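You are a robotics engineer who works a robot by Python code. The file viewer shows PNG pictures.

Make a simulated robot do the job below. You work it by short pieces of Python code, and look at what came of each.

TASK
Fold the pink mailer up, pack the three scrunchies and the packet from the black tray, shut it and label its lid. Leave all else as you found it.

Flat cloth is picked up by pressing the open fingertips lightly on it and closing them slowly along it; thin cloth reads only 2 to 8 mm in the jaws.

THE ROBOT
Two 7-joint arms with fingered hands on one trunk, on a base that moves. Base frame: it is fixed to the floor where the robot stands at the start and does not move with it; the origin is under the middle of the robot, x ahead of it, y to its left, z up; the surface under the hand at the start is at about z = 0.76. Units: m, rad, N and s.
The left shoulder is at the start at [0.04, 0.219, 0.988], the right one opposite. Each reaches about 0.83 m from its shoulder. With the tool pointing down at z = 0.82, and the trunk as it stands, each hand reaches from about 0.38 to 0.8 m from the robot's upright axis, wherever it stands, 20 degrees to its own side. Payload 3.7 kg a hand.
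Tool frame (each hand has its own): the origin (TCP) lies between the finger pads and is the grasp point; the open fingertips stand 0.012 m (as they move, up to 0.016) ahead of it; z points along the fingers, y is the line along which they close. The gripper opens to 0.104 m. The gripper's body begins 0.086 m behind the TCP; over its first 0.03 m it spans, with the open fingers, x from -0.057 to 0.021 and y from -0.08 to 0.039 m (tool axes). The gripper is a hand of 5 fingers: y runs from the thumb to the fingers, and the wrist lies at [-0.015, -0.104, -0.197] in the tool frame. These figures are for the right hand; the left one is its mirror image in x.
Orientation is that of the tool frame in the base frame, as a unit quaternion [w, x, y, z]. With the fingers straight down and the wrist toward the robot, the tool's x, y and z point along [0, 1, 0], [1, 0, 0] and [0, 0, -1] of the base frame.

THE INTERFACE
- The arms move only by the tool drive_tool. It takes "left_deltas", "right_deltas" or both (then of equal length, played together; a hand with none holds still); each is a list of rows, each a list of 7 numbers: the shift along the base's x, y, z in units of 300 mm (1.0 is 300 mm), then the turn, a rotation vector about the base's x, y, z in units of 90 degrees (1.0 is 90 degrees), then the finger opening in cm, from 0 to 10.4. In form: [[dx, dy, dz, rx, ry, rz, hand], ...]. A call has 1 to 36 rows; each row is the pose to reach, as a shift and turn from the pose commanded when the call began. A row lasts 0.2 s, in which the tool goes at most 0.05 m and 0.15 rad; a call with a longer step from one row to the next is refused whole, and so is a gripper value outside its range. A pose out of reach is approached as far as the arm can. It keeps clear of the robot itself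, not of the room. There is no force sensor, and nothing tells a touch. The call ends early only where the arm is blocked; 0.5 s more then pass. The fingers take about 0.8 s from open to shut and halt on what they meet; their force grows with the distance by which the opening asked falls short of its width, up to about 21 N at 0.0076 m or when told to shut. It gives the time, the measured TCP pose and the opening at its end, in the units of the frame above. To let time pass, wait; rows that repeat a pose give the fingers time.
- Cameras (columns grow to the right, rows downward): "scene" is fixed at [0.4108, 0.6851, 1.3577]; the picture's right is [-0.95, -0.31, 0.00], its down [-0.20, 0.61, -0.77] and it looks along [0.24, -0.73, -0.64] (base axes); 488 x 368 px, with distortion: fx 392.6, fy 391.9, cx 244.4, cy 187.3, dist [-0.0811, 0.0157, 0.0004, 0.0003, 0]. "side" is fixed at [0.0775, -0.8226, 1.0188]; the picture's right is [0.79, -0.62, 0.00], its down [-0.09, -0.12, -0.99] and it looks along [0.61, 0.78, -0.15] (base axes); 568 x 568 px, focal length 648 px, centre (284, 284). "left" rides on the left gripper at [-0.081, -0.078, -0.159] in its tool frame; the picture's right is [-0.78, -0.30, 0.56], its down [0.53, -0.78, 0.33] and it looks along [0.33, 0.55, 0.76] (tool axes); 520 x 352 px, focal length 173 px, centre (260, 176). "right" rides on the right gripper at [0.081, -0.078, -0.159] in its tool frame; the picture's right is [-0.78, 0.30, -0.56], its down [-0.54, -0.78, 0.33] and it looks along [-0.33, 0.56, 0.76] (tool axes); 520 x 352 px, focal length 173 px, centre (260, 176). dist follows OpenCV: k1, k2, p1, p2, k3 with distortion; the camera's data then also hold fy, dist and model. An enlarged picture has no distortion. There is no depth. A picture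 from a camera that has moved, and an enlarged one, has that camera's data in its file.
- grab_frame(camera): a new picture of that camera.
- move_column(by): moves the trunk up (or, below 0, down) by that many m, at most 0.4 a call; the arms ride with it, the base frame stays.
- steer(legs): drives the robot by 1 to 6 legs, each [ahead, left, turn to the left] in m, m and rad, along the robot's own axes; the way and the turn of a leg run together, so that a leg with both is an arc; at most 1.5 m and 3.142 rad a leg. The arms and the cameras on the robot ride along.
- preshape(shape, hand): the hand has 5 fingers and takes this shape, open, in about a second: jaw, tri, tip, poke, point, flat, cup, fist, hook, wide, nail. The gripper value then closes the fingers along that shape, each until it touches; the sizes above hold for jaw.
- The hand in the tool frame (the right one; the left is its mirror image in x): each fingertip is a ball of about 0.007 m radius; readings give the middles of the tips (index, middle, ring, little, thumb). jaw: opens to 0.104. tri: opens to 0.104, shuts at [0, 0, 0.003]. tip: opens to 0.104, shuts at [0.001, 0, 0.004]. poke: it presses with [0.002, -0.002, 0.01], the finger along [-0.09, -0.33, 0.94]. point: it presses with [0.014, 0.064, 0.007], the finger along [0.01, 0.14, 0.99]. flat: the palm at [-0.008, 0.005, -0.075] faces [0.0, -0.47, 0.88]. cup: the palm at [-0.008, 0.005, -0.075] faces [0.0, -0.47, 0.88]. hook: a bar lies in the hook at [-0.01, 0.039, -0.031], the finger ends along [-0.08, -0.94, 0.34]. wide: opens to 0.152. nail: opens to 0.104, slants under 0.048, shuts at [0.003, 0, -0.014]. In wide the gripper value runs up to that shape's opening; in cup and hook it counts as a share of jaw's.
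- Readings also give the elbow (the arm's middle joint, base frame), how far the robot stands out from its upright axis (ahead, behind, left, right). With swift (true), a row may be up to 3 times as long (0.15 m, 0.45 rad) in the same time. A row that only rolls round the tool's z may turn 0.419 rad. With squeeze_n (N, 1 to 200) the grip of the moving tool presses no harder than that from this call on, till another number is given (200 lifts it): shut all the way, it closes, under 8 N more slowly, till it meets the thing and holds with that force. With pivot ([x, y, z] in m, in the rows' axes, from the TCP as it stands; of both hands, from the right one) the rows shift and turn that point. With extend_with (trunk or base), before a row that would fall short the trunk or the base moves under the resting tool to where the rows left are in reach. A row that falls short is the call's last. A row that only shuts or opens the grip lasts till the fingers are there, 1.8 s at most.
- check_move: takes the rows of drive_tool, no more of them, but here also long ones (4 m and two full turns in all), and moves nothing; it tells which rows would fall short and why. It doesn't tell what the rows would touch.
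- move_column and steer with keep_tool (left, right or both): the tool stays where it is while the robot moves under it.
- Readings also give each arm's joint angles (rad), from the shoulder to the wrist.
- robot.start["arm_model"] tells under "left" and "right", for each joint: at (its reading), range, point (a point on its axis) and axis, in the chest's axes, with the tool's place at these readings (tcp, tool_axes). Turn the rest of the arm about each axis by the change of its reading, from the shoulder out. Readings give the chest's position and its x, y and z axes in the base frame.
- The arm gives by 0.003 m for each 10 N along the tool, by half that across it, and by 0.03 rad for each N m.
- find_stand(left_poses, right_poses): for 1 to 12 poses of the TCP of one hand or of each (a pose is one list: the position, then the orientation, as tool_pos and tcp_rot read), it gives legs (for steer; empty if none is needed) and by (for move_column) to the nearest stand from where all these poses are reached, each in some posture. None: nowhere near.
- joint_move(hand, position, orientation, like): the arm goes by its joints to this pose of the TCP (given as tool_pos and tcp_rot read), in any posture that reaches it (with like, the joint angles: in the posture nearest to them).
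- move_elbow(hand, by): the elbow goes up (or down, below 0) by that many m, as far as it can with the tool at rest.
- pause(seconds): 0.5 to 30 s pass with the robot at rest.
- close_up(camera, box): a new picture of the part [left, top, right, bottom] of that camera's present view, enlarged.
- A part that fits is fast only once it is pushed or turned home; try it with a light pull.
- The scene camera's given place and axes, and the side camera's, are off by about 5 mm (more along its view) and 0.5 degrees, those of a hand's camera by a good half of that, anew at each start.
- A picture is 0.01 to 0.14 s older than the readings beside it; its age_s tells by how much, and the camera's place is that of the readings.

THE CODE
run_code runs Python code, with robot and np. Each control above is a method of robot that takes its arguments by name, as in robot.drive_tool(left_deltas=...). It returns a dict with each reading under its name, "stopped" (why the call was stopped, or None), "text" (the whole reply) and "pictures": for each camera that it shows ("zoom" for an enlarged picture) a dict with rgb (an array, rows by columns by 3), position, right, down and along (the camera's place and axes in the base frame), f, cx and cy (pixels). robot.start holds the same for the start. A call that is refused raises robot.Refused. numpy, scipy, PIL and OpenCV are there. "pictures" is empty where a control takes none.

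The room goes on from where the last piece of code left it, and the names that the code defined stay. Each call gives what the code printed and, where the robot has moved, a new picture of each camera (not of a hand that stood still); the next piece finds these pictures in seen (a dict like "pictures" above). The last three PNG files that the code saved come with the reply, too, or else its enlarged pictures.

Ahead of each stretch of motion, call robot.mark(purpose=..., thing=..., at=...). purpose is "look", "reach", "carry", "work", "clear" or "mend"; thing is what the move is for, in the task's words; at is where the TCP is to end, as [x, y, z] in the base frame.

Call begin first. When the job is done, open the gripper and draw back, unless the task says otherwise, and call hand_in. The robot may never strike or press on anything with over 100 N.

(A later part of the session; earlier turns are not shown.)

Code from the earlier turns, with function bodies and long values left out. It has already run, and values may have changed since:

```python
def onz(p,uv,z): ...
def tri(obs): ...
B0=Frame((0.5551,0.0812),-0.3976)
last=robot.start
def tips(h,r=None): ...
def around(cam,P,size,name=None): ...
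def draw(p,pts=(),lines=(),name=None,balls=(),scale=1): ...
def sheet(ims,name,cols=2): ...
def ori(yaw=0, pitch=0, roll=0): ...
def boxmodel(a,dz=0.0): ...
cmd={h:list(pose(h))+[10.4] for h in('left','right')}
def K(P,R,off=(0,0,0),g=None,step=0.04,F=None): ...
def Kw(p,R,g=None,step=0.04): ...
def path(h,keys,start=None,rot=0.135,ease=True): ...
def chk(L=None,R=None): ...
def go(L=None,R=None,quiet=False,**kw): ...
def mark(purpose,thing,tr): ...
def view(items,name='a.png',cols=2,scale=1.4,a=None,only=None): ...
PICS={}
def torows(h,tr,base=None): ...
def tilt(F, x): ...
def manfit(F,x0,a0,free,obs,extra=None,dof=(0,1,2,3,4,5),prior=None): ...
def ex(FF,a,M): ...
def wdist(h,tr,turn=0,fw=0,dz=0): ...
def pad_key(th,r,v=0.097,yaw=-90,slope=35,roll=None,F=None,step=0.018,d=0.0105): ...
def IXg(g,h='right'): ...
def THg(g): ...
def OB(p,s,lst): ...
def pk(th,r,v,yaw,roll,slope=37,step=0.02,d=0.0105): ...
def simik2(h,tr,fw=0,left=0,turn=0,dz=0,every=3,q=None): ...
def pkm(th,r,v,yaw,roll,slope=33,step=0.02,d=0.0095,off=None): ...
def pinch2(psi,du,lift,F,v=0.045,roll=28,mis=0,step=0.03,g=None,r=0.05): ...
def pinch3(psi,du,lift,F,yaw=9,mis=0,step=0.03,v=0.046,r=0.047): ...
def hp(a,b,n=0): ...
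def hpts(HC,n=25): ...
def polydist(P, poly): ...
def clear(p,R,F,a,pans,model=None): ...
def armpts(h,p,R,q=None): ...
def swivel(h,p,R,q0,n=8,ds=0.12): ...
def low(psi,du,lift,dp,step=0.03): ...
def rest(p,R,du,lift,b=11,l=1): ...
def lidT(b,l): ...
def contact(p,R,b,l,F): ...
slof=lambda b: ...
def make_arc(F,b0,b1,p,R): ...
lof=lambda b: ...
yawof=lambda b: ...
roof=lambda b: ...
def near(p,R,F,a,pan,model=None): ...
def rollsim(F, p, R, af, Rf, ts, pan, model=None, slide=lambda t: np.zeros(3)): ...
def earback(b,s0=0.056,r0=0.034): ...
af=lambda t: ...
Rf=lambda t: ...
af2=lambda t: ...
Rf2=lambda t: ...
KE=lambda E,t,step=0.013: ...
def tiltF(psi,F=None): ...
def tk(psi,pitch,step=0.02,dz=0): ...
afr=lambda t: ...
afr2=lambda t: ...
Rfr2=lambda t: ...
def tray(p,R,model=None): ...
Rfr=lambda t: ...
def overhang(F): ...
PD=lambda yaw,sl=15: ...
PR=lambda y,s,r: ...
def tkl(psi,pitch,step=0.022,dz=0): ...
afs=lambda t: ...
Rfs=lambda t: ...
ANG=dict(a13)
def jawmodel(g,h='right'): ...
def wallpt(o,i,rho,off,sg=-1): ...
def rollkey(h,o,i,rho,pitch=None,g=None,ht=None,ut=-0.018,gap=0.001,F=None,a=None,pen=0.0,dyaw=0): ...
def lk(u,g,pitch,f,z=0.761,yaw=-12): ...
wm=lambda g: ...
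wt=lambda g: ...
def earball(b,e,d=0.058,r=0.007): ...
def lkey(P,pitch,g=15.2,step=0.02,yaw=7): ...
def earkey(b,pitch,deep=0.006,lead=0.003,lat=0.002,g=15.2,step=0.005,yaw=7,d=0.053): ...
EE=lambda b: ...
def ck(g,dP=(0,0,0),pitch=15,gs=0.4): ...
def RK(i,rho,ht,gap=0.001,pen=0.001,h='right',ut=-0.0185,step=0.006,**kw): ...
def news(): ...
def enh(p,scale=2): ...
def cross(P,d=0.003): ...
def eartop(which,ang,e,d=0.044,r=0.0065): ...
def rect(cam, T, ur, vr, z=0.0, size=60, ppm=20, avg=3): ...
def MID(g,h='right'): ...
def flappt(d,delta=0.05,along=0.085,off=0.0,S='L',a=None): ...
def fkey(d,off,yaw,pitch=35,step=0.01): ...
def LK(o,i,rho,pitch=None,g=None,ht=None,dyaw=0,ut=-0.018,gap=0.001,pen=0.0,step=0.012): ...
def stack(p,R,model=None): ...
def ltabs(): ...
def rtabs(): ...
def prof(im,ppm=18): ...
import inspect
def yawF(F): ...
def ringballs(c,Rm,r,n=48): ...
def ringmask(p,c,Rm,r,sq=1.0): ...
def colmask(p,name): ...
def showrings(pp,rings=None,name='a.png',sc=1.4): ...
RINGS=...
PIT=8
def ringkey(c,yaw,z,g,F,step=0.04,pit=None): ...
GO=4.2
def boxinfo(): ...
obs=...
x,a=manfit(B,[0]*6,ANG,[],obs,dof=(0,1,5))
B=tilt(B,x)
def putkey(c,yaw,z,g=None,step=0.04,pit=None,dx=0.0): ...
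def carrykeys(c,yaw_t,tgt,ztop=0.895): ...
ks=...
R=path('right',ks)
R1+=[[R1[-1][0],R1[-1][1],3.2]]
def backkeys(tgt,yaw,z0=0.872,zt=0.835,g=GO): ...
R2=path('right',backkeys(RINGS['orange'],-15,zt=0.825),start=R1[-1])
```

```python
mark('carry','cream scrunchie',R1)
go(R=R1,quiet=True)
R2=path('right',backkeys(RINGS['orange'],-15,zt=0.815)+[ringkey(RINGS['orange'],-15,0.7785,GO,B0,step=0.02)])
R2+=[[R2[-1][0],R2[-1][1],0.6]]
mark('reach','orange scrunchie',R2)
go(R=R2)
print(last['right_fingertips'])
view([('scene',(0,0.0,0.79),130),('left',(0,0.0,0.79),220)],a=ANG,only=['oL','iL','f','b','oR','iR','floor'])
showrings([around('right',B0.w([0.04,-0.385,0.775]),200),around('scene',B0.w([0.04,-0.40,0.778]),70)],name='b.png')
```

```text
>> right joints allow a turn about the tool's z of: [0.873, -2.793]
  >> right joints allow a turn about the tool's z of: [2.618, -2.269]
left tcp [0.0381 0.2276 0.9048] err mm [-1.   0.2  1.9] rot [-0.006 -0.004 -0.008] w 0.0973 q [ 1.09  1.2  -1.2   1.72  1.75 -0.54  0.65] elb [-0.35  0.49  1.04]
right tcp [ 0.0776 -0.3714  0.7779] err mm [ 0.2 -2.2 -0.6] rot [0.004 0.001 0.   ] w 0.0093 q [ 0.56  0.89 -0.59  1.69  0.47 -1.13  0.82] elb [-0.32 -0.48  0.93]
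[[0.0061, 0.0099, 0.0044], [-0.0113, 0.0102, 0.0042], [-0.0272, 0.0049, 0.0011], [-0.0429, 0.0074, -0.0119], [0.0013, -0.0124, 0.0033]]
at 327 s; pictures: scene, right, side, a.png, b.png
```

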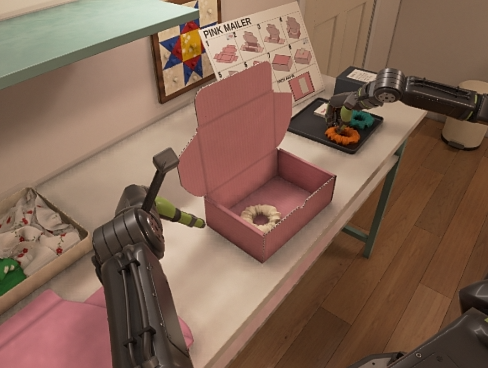

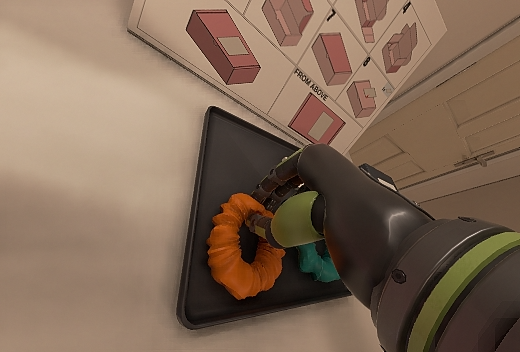

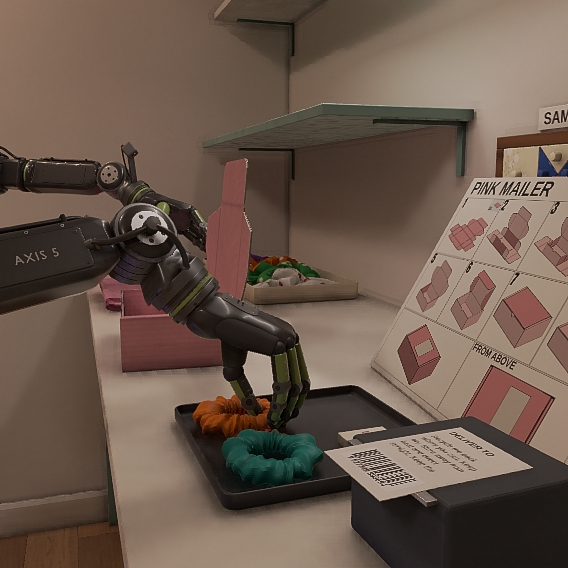

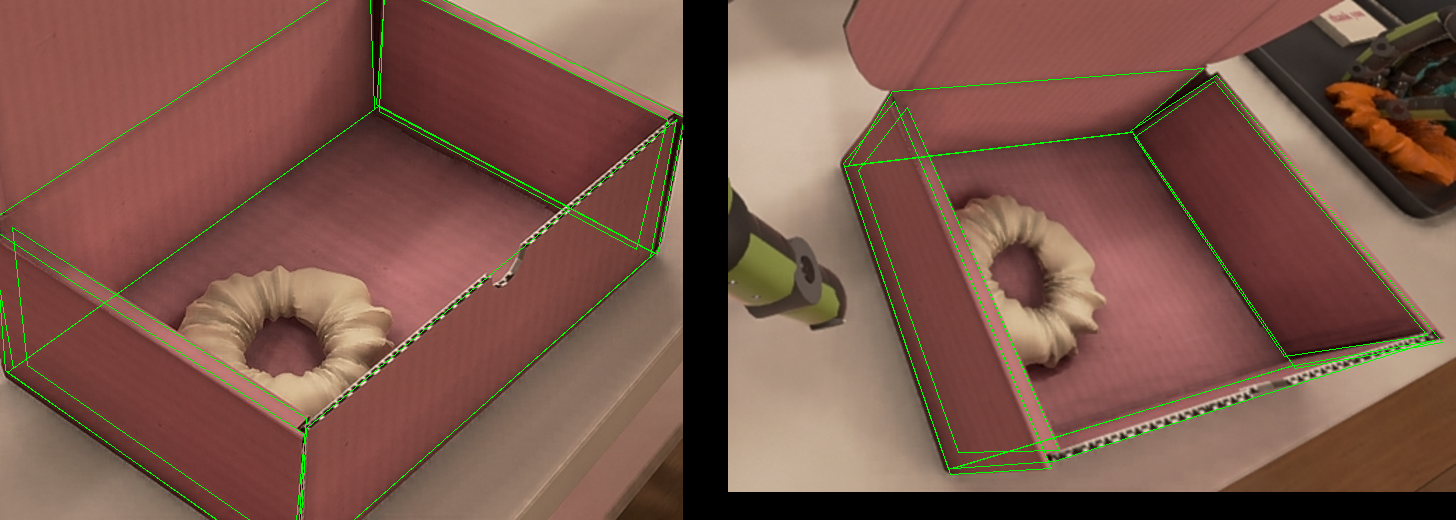

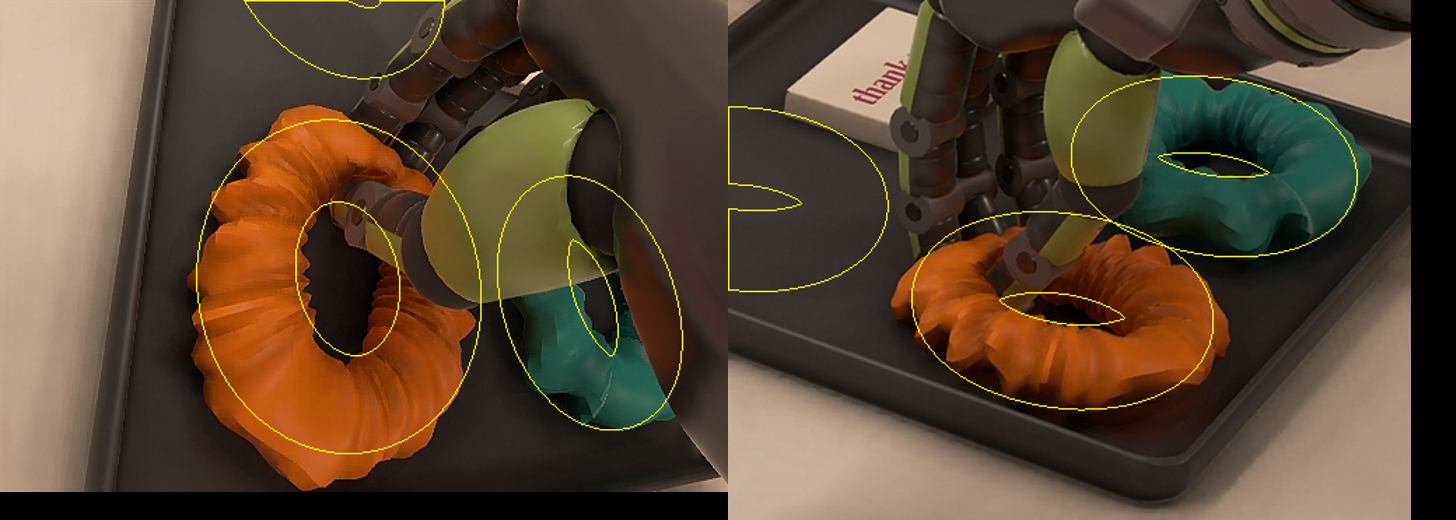

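```python
cc=[B.l(onz(PICS[0],np.array([284,338])/1.4,0.775)),B.l(onz(PICS[1],np.array([291,262])/1.4,0.775))]; print(np.round(cc,4))
tg=(-0.008,-0.046)
ks=[Kw(cmd['right'][0]+B0.R@np.array([-0.002,0.004,0.04]),cmd['right'][1],step=0.025),K((0.035,-0.28,0.88),ori(-9,PIT,0),F=B0,step=0.045),K((0.012,-0.14,0.887),ori(0,9,0),step=0.045),putkey((tg[0]-0.003,tg[1]-0.002),3,0.858,pit=10,step=0.035),putkey(tg,3,0.783,pit=10,step=0.028)]
R1=path('right',ks); R1+=[[R1[-1][0],R1[-1][1],3.2]]
def ringclear(p,Rr):
    c=p+Rr@np.array([0,-0.031,0.0085]); n=Rr@np.array([0,np.sin(np.radians(PIT)),np.cos(np.radians(PIT))]); e1=Rr[:,0]; e2=np.cross(n,e1); t=np.linspace(0,6.28,40)
    P=c+0.036*(np.outer(np.cos(t),e1)+np.outer(np.sin(t),e2)); M=boxmodel(ANG)
    return {k:round(float(polydist(P,B.w(M[k][1]))[0].min()-0.0145)*1000,1) for k in('oR','iR','iL','f')}
for p,Rr,gg in R1[4::1]: print(np.round(B.l(p),3),round(gg,1),clear(p,Rr,B,ANG,['iR','b','l','dR'],jawmodel(gg)),ringclear(p,Rr))
```

```text
[[-0.0016  0.0393  0.775 ]
 [ 0.0023  0.0404  0.775 ]]
[ 0.048 -0.274  0.878] 0.6 {'iR': (152.3, 'ix'), 'b': (151.7, 'ix'), 'l': (142.8, 'cam'), 'dR': (84.6, 'palm'), 'table': (106.5, 'th')} {'oR': 103.1, 'iR': 109.2, 'iL': 333.8, 'f': 132.5}
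[ 0.037 -0.236  0.883] 0.6 {'iR': (116.6, 'ix'), 'b': (119.6, 'ix'), 'l': (112.4, 'palm'), 'dR': (52.9, 'ix3'), 'table': (110.7, 'th')} {'oR': 69.0, 'iR': 74.8, 'iL': 297.3, 'f': 96.9}
[ 0.025 -0.194  0.885] 0.6 {'iR': (80.2, 'ix'), 'b': (91.2, 'ix2'), 'l': (77.9, 'ix3'), 'dR': (29.1, 'ix3'), 'table': (113.3, 'th')} {'oR': 35.7, 'iR': 40.7, 'iL': 257.9, 'f': 60.5}
[ 0.015 -0.155  0.887] 0.6 {'iR': (51.3, 'ix'), 'b': (75.0, 'ix2'), 'l': (51.0, 'ix3'), 'dR': (35.5, 'mid3'), 'table': (114.7, 'th')} {'oR': 16.3, 'iR': 18.3, 'iL': 220.4, 'f': 32.5}
[ 0.011 -0.12   0.886] 0.6 {'iR': (35.5, 'th'), 'b': (70.7, 'ix2'), 'l': (40.6, 'ix3'), 'dR': (39.4, 'mid3'), 'table': (113.4, 'th')} {'oR': 10.4, 'iR': 10.5, 'iL': 186.2, 'f': 19.8}
[ 0.013 -0.081  0.878] 0.6 {'iR': (34.3, 'ring'), 'b': (62.8, 'mid2'), 'l': (35.8, 'mid3'), 'dR': (36.9, 'ring3'), 'table': (105.6, 'th')} {'oR': 8.0, 'iR': 6.1, 'iL': 147.1, 'f': 16.5}
[ 0.018 -0.052  0.866] 0.6 {'iR': (37.0, 'ring'), 'b': (51.5, 'mid2'), 'l': (29.5, 'mid3'), 'dR': (36.3, 'lit3'), 'table': (93.4, 'th')} {'oR': 18.6, 'iR': 13.0, 'iL': 117.2, 'f': 16.7}
[ 0.021 -0.046  0.851] 0.6 {'iR': (29.6, 'lit'), 'b': (40.8, 'mid2'), 'l': (25.1, 'mid3'), 'dR': (34.8, 'lit3'), 'table': (78.8, 'th')} {'oR': 21.6, 'iR': 15.4, 'iL': 110.2, 'f': 19.0}
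[ 0.022 -0.045  0.829] 0.6 {'iR': (18.6, 'lit'), 'b': (26.2, 'mid3'), 'l': (21.0, 'mid3'), 'dR': (31.7, 'lit3'), 'table': (56.8, 'th')} {'oR': 22.5, 'iR': 16.3, 'iL': 109.3, 'f': 20.4}
[ 0.023 -0.044  0.801] 0.6 {'iR': (17.0, 'lit2'), 'b': (16.8, 'mid3'), 'l': (18.0, 'ring3'), 'dR': (28.4, 'lit3'), 'table': (28.2, 'th')} {'oR': 23.0, 'iR': 16.8, 'iL': 108.8, 'f': 21.2}
[ 0.023 -0.044  0.783] 0.6 {'iR': (16.4, 'lit3'), 'b': (14.6, 'mid3'), 'l': (21.1, 'mid3'), 'dR': (30.2, 'lit3'), 'table': (10.6, 'th')} {'oR': 23.1, 'iR': 16.9, 'iL': 108.7, 'f': 21.4}
[ 0.023 -0.044  0.783] 3.2 {'iR': (16.7, 'lit3'), 'b': (8.4, 'mid3'), 'l': (15.1, 'lit3'), 'dR': (25.0, 'lit3'), 'table': (8.4, 'th')} {'oR': 23.1, 'iR': 16.9, 'iL': 108.7, 'f': 21.4}
at 327 s; pictures: none, as the robot has not moved
```

```python
tg=(-0.008,-0.048)
ks=[Kw(cmd['right'][0]+B0.R@np.array([-0.002,0.004,0.04]),cmd['right'][1],step=0.025),K((0.035,-0.28,0.886),ori(-9,PIT,0),F=B0,step=0.045),K((0.013,-0.135,0.895),ori(0,9,0),step=0.045),putkey((tg[0]-0.003,tg[1]-0.001),3,0.866,pit=10,step=0.035),putkey(tg,3,0.783,pit=10,step=0.028)]
R1=path('right',ks); R1+=[[R1[-1][0],R1[-1][1],3.2]]
mark('carry','orange scrunchie',R1)
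go(R=R1,quiet=True)
kk=[K((0.015,-0.052,0.862),ori(3,10,0),g=3.4,step=0.035),K((0.006,-0.17,0.876),ori(-4,PIT,0),g=GO,step=0.047),K((0.04,-0.36,0.865),ori(-12,PIT,0),F=B0,step=0.047),ringkey(RINGS['teal'],-15,0.815,GO,B0,step=0.04),ringkey(RINGS['teal'],-15,0.7785,GO,B0,step=0.02)]
R2=path('right',kk)
print([min(v[0] for v in clear(p,Rr,B,ANG,['oR','iR','b','f','l','dR'],jawmodel(gg)).values()) for p,Rr,gg in R2])
print(np.round(B0.l(R2[-1][0]+np.array([IXg(GO),MID(GO),THg(GO),[-0.0275,0.029,0]])@R2[-1][1].T),4))
R2+=[[R2[-1][0],R2[-1][1],0.6]]
mark('reach','teal scrunchie',R2)
go(R=R2)
view([('scene',(0,0.0,0.79),130),('left',(0,0.0,0.79),220)],a=ANG,only=['oL','iL','f','b','oR','iR','floor'])
showrings([around('right',B0.w([0.04,-0.484,0.775]),200),around('scene',B0.w([0.06,-0.47,0.778]),70)],{'teal':RINGS['teal']},name='b.png')
```

```text
>> right joints allow a turn about the tool's z of: [1.047, -3.84]
[11.2, 17.8, 24.3, 30.1, 20.2, 36.0, 33.6, 55.0, 88.9, 94.3, 90.6, 84.0, 73.1, 59.5, 45.0, 30.5, 13.8, 4.0]
[[ 0.0991 -0.4895  0.7789]
 [ 0.0971 -0.4978  0.7787]
 [ 0.0435 -0.4808  0.7726]
 [ 0.0911 -0.522   0.7825]]
  >> right joints allow a turn about the tool's z of: [2.094, -1.396]
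left tcp [0.0379 0.2255 0.9053] err mm [-1.3 -1.9  2.4] rot [-0.005 -0.003 -0.009] w 0.0973 q [ 1.09  1.2  -1.2   1.73  1.75 -0.54  0.66] elb [-0.35  0.49  1.04]
right tcp [ 0.0893 -0.4732  0.778 ] err mm [ 2.  -1.2 -0.5] rot [-0.001 -0.003 -0.002] w 0.0071 q [ 0.55  1.   -0.52  1.47  0.69 -0.92  0.57] elb [-0.33 -0.5   0.96]
at 340 s; pictures: scene, right, side, a.png, b.png
```

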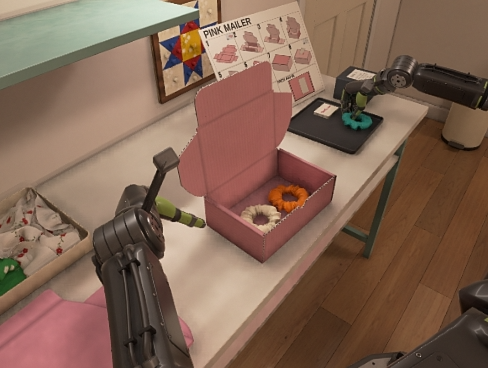

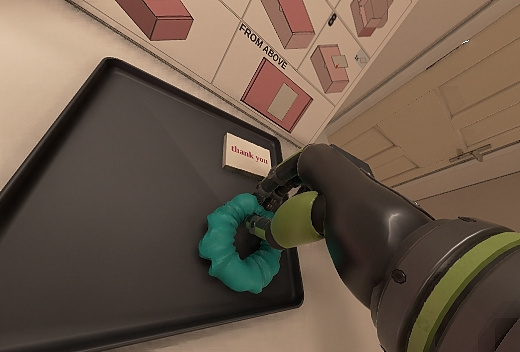

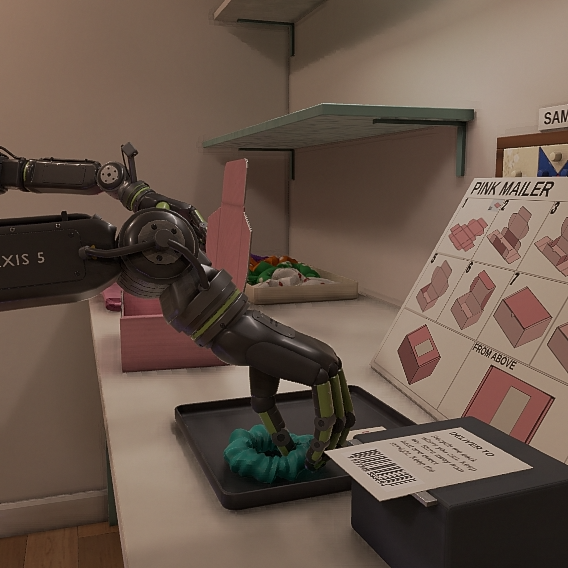

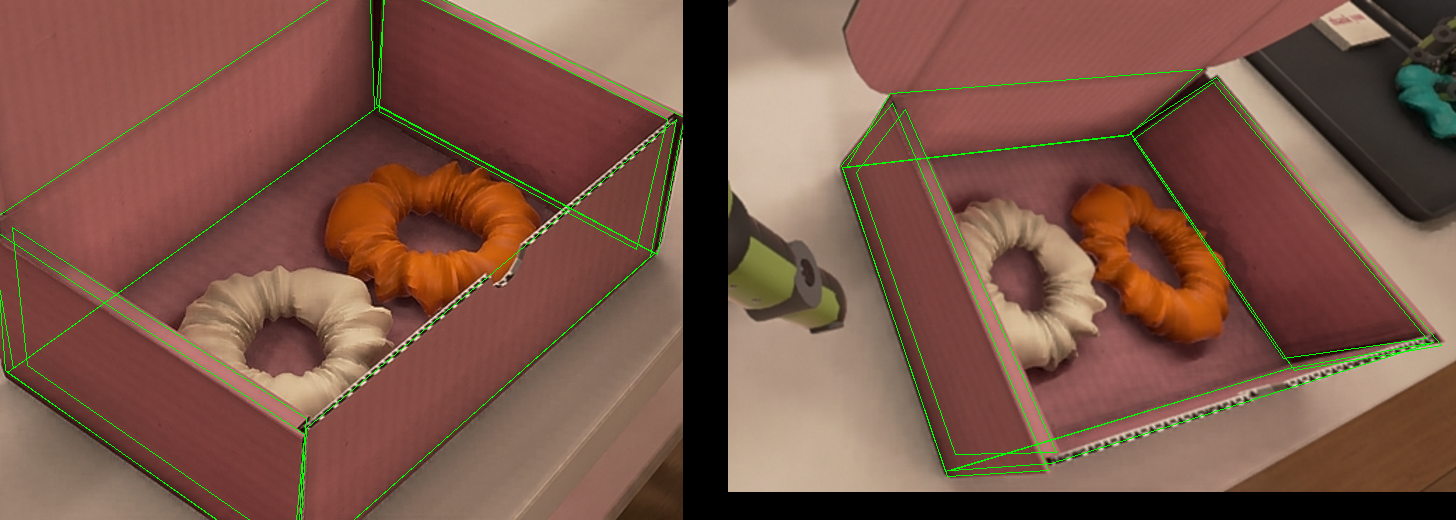

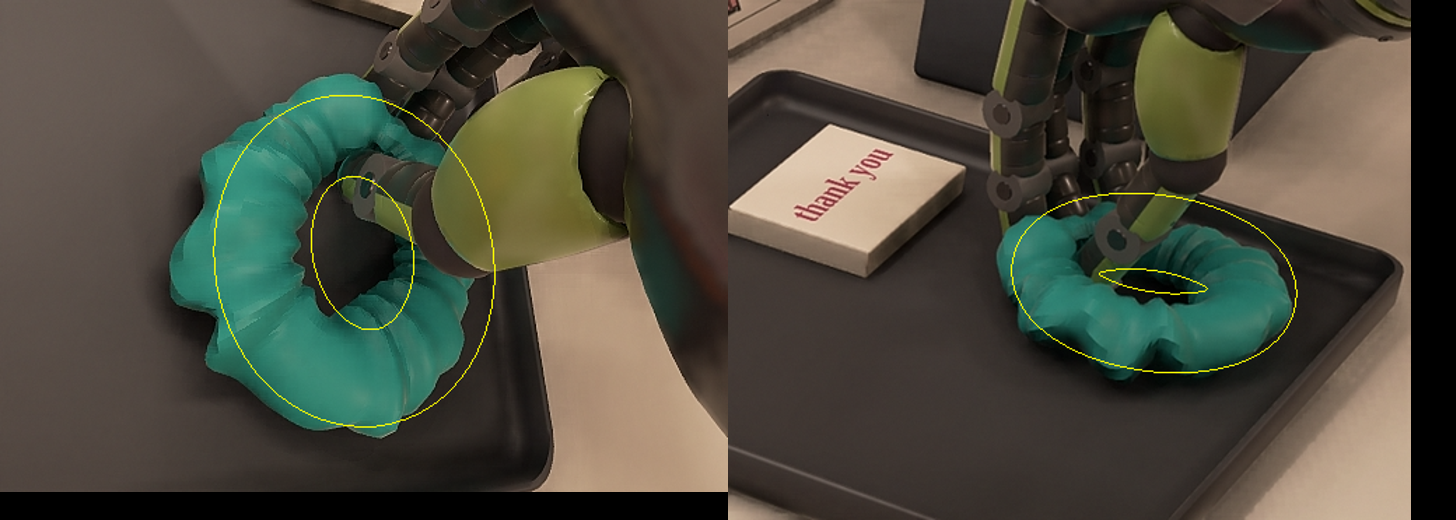

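```python
print(np.round([B.l(onz(PICS[0],np.array([440,232])/1.4,0.775)),B.l(onz(PICS[1],np.array([422,262])/1.4,0.775))],4))
pk=B0.w([0.142,-0.474,0.772])
P1=around('right',pk,90); P2=around('scene',pk,50)
sheet([draw(P1,scale=1.4),draw(P2,scale=1.4)],'a.png')
```

```text
[[-0.0083 -0.0548  0.775 ]
 [-0.0099 -0.0506  0.775 ]]
at 342 s; pictures: a.png
```

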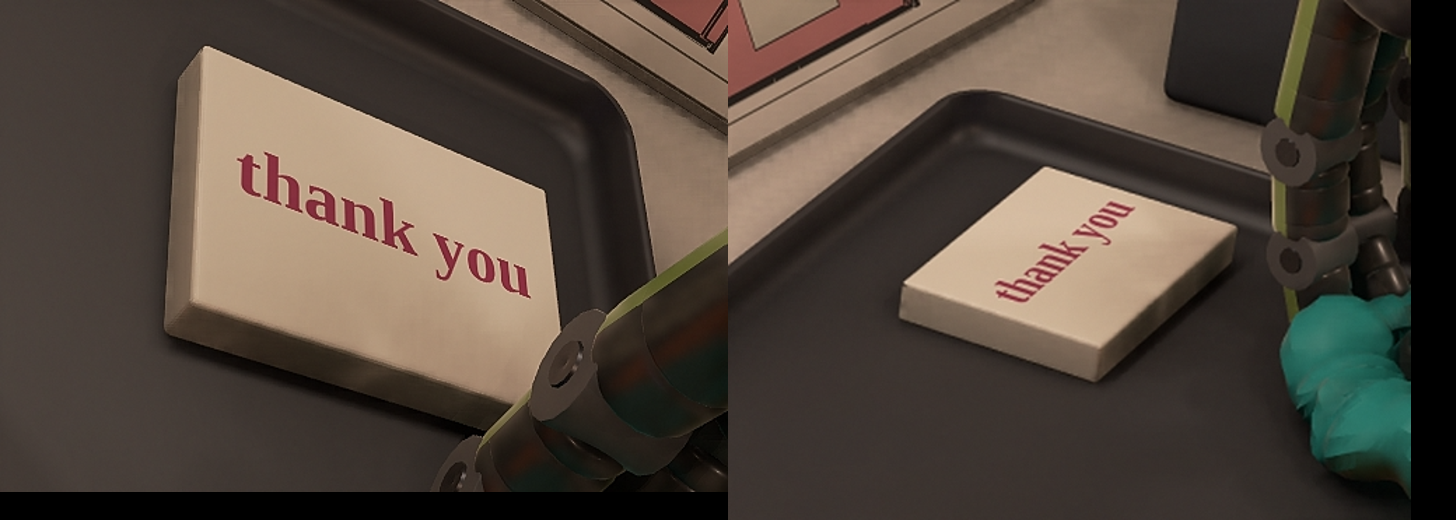

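```python
pairs={'farL':((204,45),(901-728,285)),'nearL':((190,301),(1100-728,349)),'farR':((546,189),(1046-728,165)),'nearLbot':((165,333),(1097-728,382)),'farLbot':((177,83),(899-728,317))}
PK={}
for k,(a_,b_) in pairs.items():
    X,e=tri([(P1,np.array(a_)/1.4),(P2,np.array(b_)/1.4)]); PK[k]=B0.l(X); print(k,np.round(PK[k],4),np.round(np.array(e)*1000,1))
cpk=(PK['nearL']+PK['farR'])/2; d=PK['farL']-PK['nearL']; e=PK['farL']-PK['farR']
print(cpk,np.linalg.norm(d),np.linalg.norm(e),np.degrees(np.arctan2(d[1],d[0])),np.degrees(np.arctan2(-e[0],e[1])))
```

```text
farL [ 0.167  -0.4414  0.7722] [0.6 0.6]
nearL [ 0.1176 -0.4451  0.7727] [0.6 0.6]
farR [ 0.1719 -0.5098  0.7737] [0.7 0.7]
nearLbot [ 0.1171 -0.4454  0.7644] [0.5 0.5]
farLbot [ 0.166  -0.4412  0.764 ] [0. 0.]
[ 0.1447 -0.4775  0.7732] 0.04954967048448921 0.06859084937864389 4.309768003566657 4.061677479049906
at 342 s; pictures: none, as the robot has not moved
```

```python
tg=(-0.005,0.040)
ks=[Kw(cmd['right'][0]+B0.R@np.array([-0.002,0.005,0.04]),cmd['right'][1],step=0.025),K((0.035,-0.33,0.884),ori(-10,PIT,0),F=B0,step=0.047),K((0.012,-0.14,0.896),ori(-2,9,0),step=0.047),K((0.016,-0.01,0.890),ori(0,10,0),step=0.045),putkey((tg[0]-0.002,tg[1]-0.002),0,0.855,dx=0.003,pit=10,step=0.035),putkey(tg,0,0.8065,dx=0.003,pit=10,step=0.025)]
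R1=path('right',ks); R1+=[[R1[-1][0],R1[-1][1],3.2]]
print([min(v[0] for v in clear(p,Rr,B,ANG,['oR','iR','b','f','l','dR'],jawmodel(gg)).values()) for p,Rr,gg in R1])
print([min(ringclear(p,Rr).values()) for p,Rr,gg in R1])
GP=6.3
def pkkey(z,step): return K((0.1447-0.0004,-0.4775+0.005,z),ori(4.2,1.5,0),g=GP,step=step,F=B0)
kk=[K((0.017,0.032,0.862),ori(0,10,0),g=3.4,step=0.035),K((0.004,-0.15,0.877),ori(0,8,0),g=4.2,step=0.047),K((0.05,-0.33,0.87),ori(2,5,0),g=5.5,F=B0,step=0.047),pkkey(0.812,0.04),pkkey(0.7757,0.018)]
R2=path('right',kk,start=R1[-1])
print([min(v[0] for v in clear(p,Rr,B,ANG,['oR','iR','b','f','l','dR'],jawmodel(gg)).values()) for p,Rr,gg in R2])
r=robot.check_move(right_deltas=torows('right',(R1+R2)[::2]+[R2[-1]])); print(r['text'])
```

```text
[19.0, 40.2, 59.1, 78.4, 95.7, 108.2, 109.6, 76.2, 44.8, 34.2, 39.8, 41.7, 40.1, 36.6, 31.5, 24.3, 20.1, 16.5, 14.9, 8.7]
[294.7, 291.7, 281.7, 251.0, 208.6, 165.1, 128.1, 92.6, 59.0, 32.7, 21.8, 20.7, 26.3, 26.1, 23.6, 21.6, 23.3, 24.1, 24.2, 24.2]
[12.2, 20.3, 27.4, 34.4, 40.1, 31.3, 26.2, 30.3, 26.8, 50.2, 82.5, 96.9, 93.4, 86.2, 76.3, 64.6, 52.3, 40.2, 27.1, 12.5, 4.2]
every row is in reach
right fingertips at the last pose, as now bent (base frame): [[0.517, -0.409, 0.77], [0.511, -0.424, 0.771], [0.5, -0.439, 0.774], [0.496, -0.453, 0.787], [0.492, -0.405, 0.772]]
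at 344 s; pictures: scene, side
```

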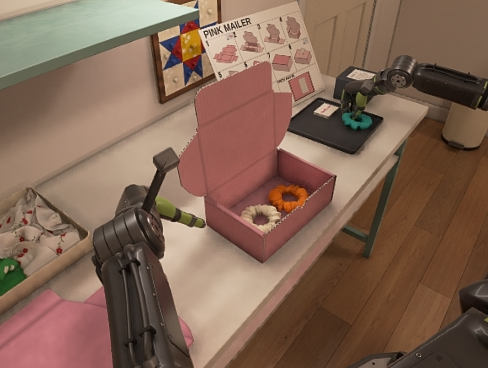

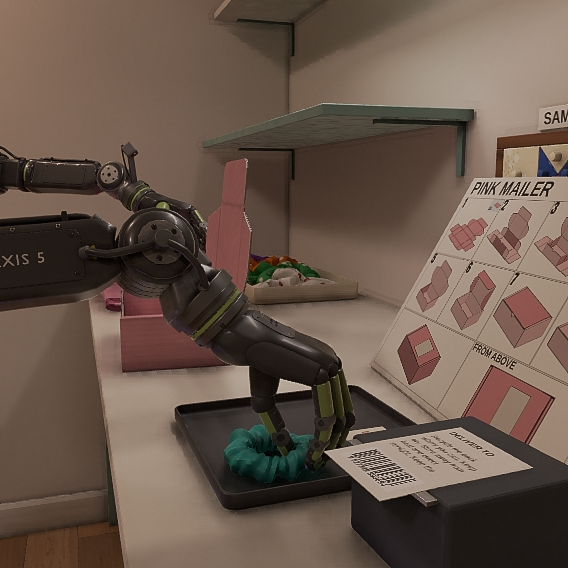

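```python
mark('carry','teal scrunchie',R1)
go(R=R1,quiet=True)
R2=path('right',kk)
mark('reach','packet',R2)
go(R=R2)
print(np.round(B0.l(tips('right')),4))
view([('scene',(0,0.0,0.79),130),('left',(0,0.0,0.79),220)],a=ANG,only=['oL','iL','f','b','oR','iR','floor'])
sheet([draw(around('right',pk,170),scale=1.4),draw(around('scene',pk,50),scale=1.4)],'b.png')
```

```text
>> right joints allow a turn about the tool's z of: [0.873, -2.793]
  >> right joints allow a turn about the tool's z of: [1.571, -0.349]
left tcp [0.0374 0.2257 0.9035] err mm [-1.7 -1.7  0.6] rot [-0.004 -0.004 -0.007] w 0.0973 q [ 1.1   1.2  -1.2   1.73  1.74 -0.55  0.66] elb [-0.35  0.49  1.04]
right tcp [ 0.1622 -0.4554  0.7782] err mm [ 1.5 -1.1  2.5] rot [-0.002 -0.002  0.   ] w 0.0619 q [ 0.97  0.76 -0.69  0.87  1.1  -0.94 -0.2 ] elb [-0.24 -0.45  0.98]
[[ 0.183  -0.4651  0.7747]
 [ 0.1845 -0.4812  0.7752]
 [ 0.1865 -0.4982  0.7789]
 [ 0.189  -0.5137  0.7917]
 [ 0.1056 -0.4765  0.7736]]
at 357 s; pictures: scene, right, side, a.png, b.png
```

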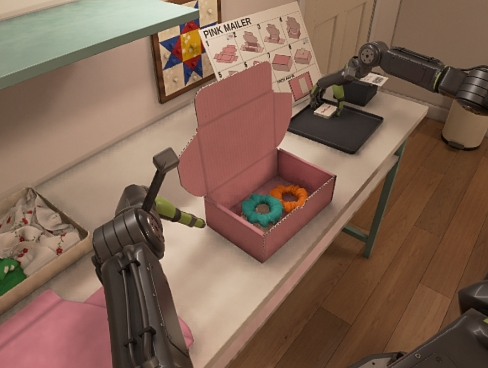

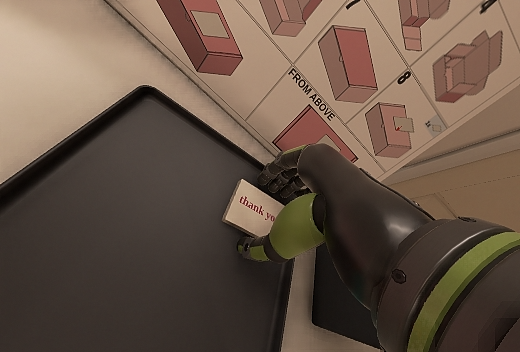

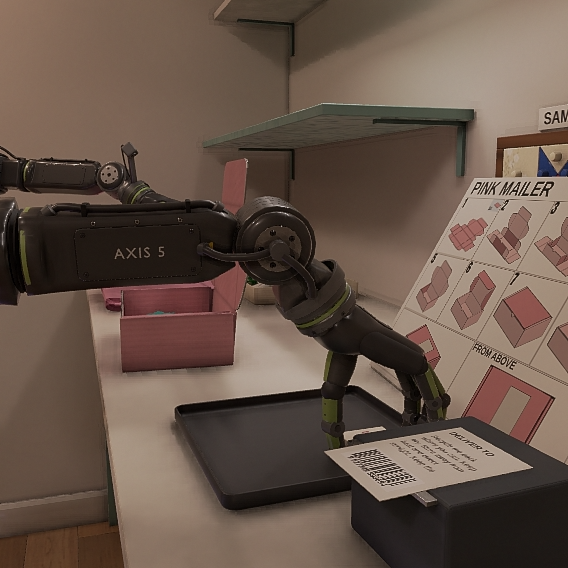

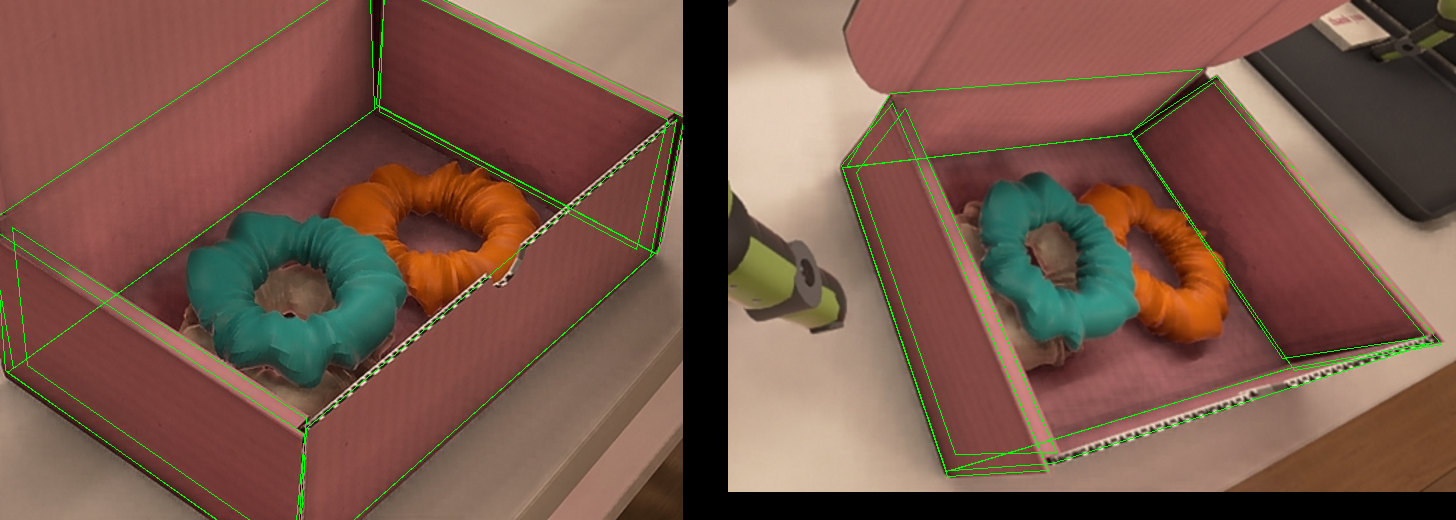

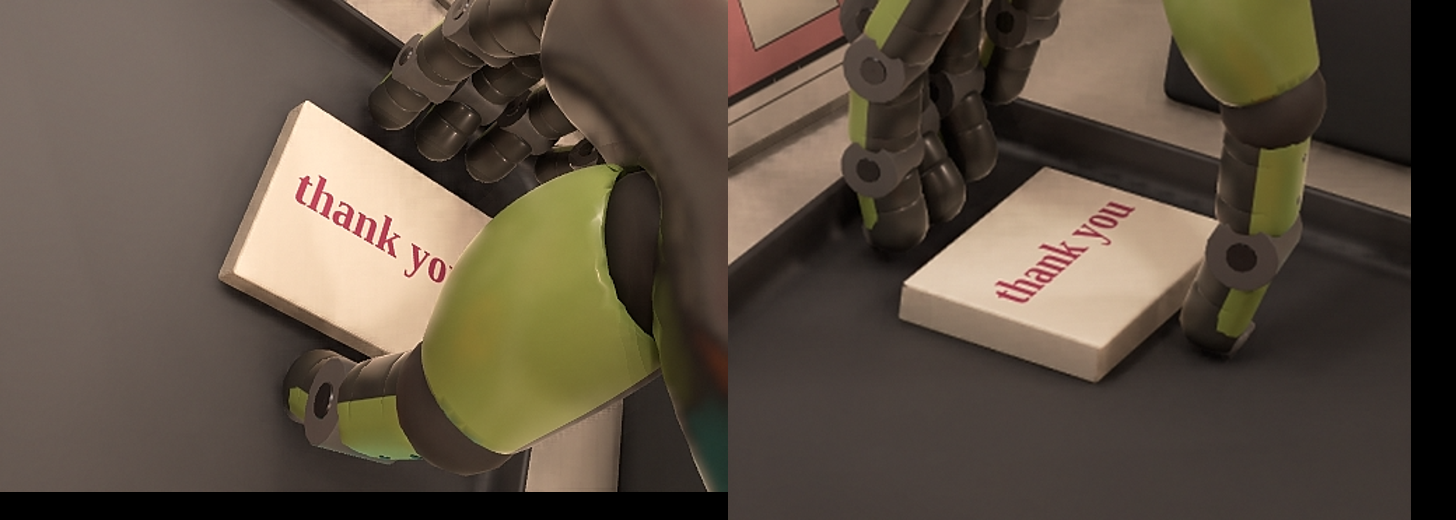

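```python
k=K((0.1440,-0.4720,0.7745),ori(4.2,-1.8,0),g=6.0,F=B0)
R=[[k['p'],k['R'],6.0],[k['p'],k['R'],4.0]]
mark('reach','packet',R)
go(R=R)
print(np.round(B0.l(tips('right')),4))
sheet([draw(around('right',pk,170),scale=1.4),draw(around('scene',pk,50),scale=1.4)],'b.png')
```

```text
>> right joints allow a turn about the tool's z of: [1.396, -0.349]
left tcp [0.0376 0.2259 0.9034] err mm [-1.6 -1.5  0.5] rot [-0.004 -0.004 -0.007] w 0.0973 q [ 1.1   1.2  -1.2   1.73  1.74 -0.55  0.66] elb [-0.35  0.49  1.04]
right tcp [ 0.163  -0.4539  0.7768] err mm [ 2.7 -0.1  2.3] rot [ 0.002 -0.012 -0.001] w 0.047 q [ 1.02  0.73 -0.71  0.8   1.09 -0.98 -0.22] elb [-0.23 -0.44  0.98]
[[ 0.1785 -0.4633  0.7726]
 [ 0.1793 -0.4814  0.7722]
 [ 0.1782 -0.4975  0.776 ]
 [ 0.1783 -0.5129  0.7882]
 [ 0.1186 -0.4736  0.7742]]
at 360 s; pictures: scene, right, side, b.png
```

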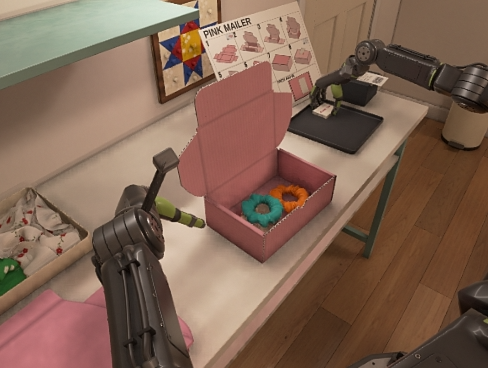

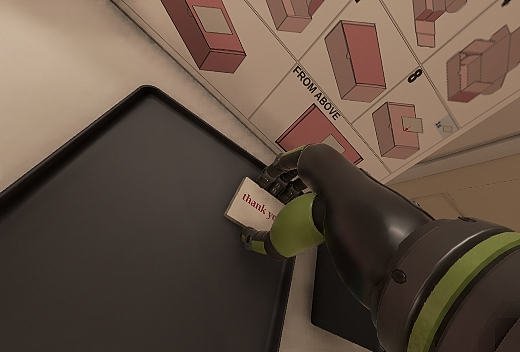

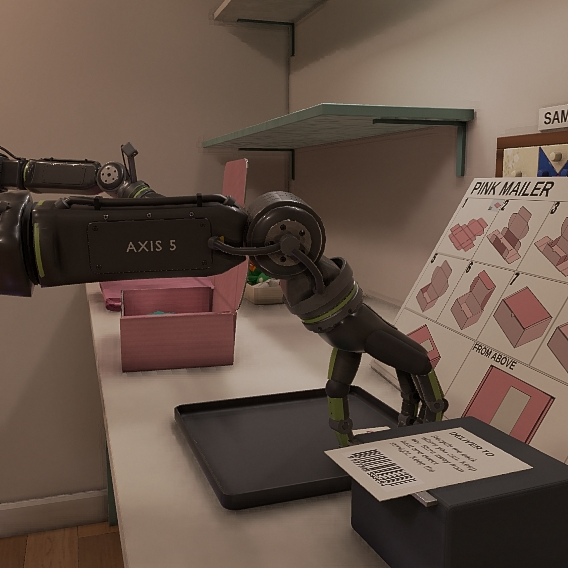

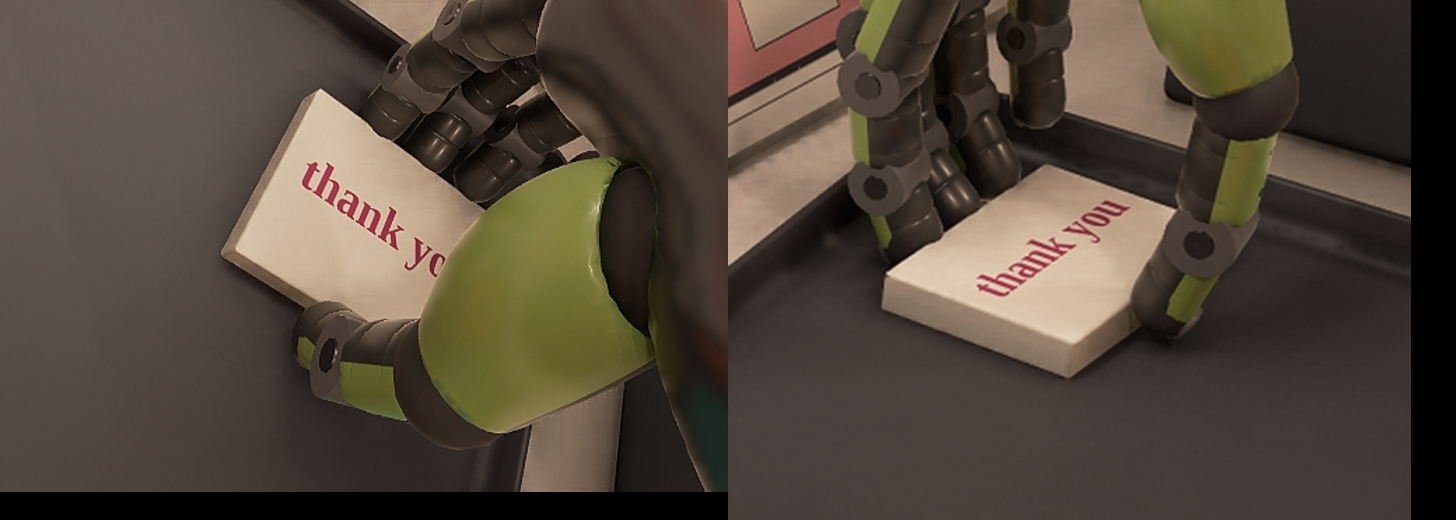

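```python
def pkput(z,step,du=0,dv=0): return K((-0.008+du,-0.0475+dv,z),ori(6,0,0),step=step)
R0=path('right',[Kw(cmd['right'][0]+B0.R@np.array([-0.002,0.002,0.028]),cmd['right'][1],step=0.012)])
ks=[K((0.085,-0.38,0.865),ori(4,0,0),F=B0,step=0.04),K((0.005,-0.22,0.888),ori(5,0,0),step=0.047),K((-0.008,-0.11,0.886),ori(6,0,0),step=0.04),pkput(0.862,0.03,0,-0.002),pkput(0.8025,0.025)]
R1=path('right',ks,start=R0[-1]); R1+=[[R1[-1][0],R1[-1][1],6.0]]
for p,Rr,gg in R1[6:]: print(np.round(B.l(p),3),clear(p,Rr,B,ANG,['oR','iR','b','f','l','dR'],jawmodel(max(gg,4.7))))
mark('carry','packet',R1)
go(R=R0,quiet=True); print(last['right_width'])
if last['right_width']>0.0445:
    go(R=R1)
view([('scene',(0,0.0,0.79),130),('left',(0,0.0,0.79),220)],a=ANG,only=['oL','iL','f','b','oR','iR','floor'])
```

```text
[ 0.018 -0.246  0.887] {'oR': (117.7, 'ix'), 'iR': (123.4, 'ix'), 'b': (126.0, 'ix2'), 'f': (143.9, 'th2'), 'l': (118.5, 'ix3'), 'dR': (57.4, 'ix3'), 'table': (115.8, 'mid')}
[ 0.001 -0.209  0.888] {'oR': (85.3, 'ix'), 'iR': (90.7, 'ix'), 'b': (102.5, 'ix2'), 'f': (107.1, 'th'), 'l': (90.1, 'ix3'), 'dR': (42.2, 'ix3'), 'table': (116.8, 'mid')}
[-0.006 -0.171  0.888] {'oR': (54.5, 'ix'), 'iR': (58.8, 'ix'), 'b': (81.6, 'ix2'), 'f': (74.7, 'th'), 'l': (62.9, 'ix3'), 'dR': (40.6, 'mid3'), 'table': (116.4, 'mid')}
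[-0.008 -0.132  0.887] {'oR': (37.7, 'ix'), 'iR': (38.7, 'ix'), 'b': (70.5, 'ix2'), 'f': (53.9, 'th'), 'l': (45.4, 'ix3'), 'dR': (41.0, 'ring3'), 'table': (115.6, 'mid')}
[-0.008 -0.099  0.885] {'oR': (36.9, 'mid'), 'iR': (35.7, 'mid'), 'b': (67.9, 'mid2'), 'f': (49.0, 'th'), 'l': (42.1, 'mid3'), 'dR': (41.5, 'ring3'), 'table': (113.8, 'mid')}
[-0.008 -0.066  0.876] {'oR': (39.7, 'ring'), 'iR': (36.3, 'ring'), 'b': (62.0, 'mid2'), 'f': (42.2, 'th'), 'l': (40.3, 'ring3'), 'dR': (43.1, 'lit3'), 'table': (104.6, 'mid')}
[-0.008 -0.049  0.862] {'oR': (42.0, 'lit'), 'iR': (38.2, 'ring'), 'b': (54.3, 'ring2'), 'f': (33.8, 'th'), 'l': (38.2, 'ring3'), 'dR': (45.2, 'lit3'), 'table': (90.8, 'mid')}
[-0.008 -0.048  0.844] {'oR': (30.2, 'lit'), 'iR': (25.3, 'lit'), 'b': (44.9, 'mid2'), 'f': (24.8, 'th2'), 'l': (35.9, 'ring3'), 'dR': (43.6, 'lit3'), 'table': (72.4, 'mid')}
[-0.008 -0.048  0.818] {'oR': (23.1, 'lit2'), 'iR': (16.9, 'lit2'), 'b': (33.6, 'ring3'), 'f': (14.1, 'th3'), 'l': (32.8, 'ring3'), 'dR': (41.0, 'lit3'), 'table': (47.3, 'mid')}
[-0.008 -0.048  0.802] {'oR': (23.2, 'lit2'), 'iR': (17.0, 'lit2'), 'b': (30.8, 'ring3'), 'f': (7.5, 'th3'), 'l': (31.4, 'ring3'), 'dR': (39.3, 'lit3'), 'table': (31.3, 'mid')}
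[-0.008 -0.048  0.802] {'oR': (23.7, 'lit2'), 'iR': (17.5, 'lit2'), 'b': (27.7, 'ring3'), 'f': (4.3, 'th3'), 'l': (28.1, 'ring3'), 'dR': (37.2, 'lit3'), 'table': (31.3, 'mid')}
  >> right joints allow a turn about the tool's z of: [1.571, -0.349]
0.0457
  >> right joints allow a turn about the tool's z of: [1.92, -3.665]
left tcp [0.0375 0.2284 0.9041] err mm [-1.6  1.   1.2] rot [-0.007 -0.005 -0.007] w 0.0973 q [ 1.09  1.2  -1.2   1.73  1.74 -0.54  0.66] elb [-0.35  0.49  1.05]
right tcp [-0.0068 -0.0475  0.8025] err mm [ 1.2 -0.   0. ] rot [ 0.002 -0.001 -0.005] w 0.0595 q [ 0.91  0.39 -1.1   1.88  0.43 -1.6   1.08] elb [-0.21 -0.34  0.92]
at 368 s; pictures: scene, right, side, a.png
```

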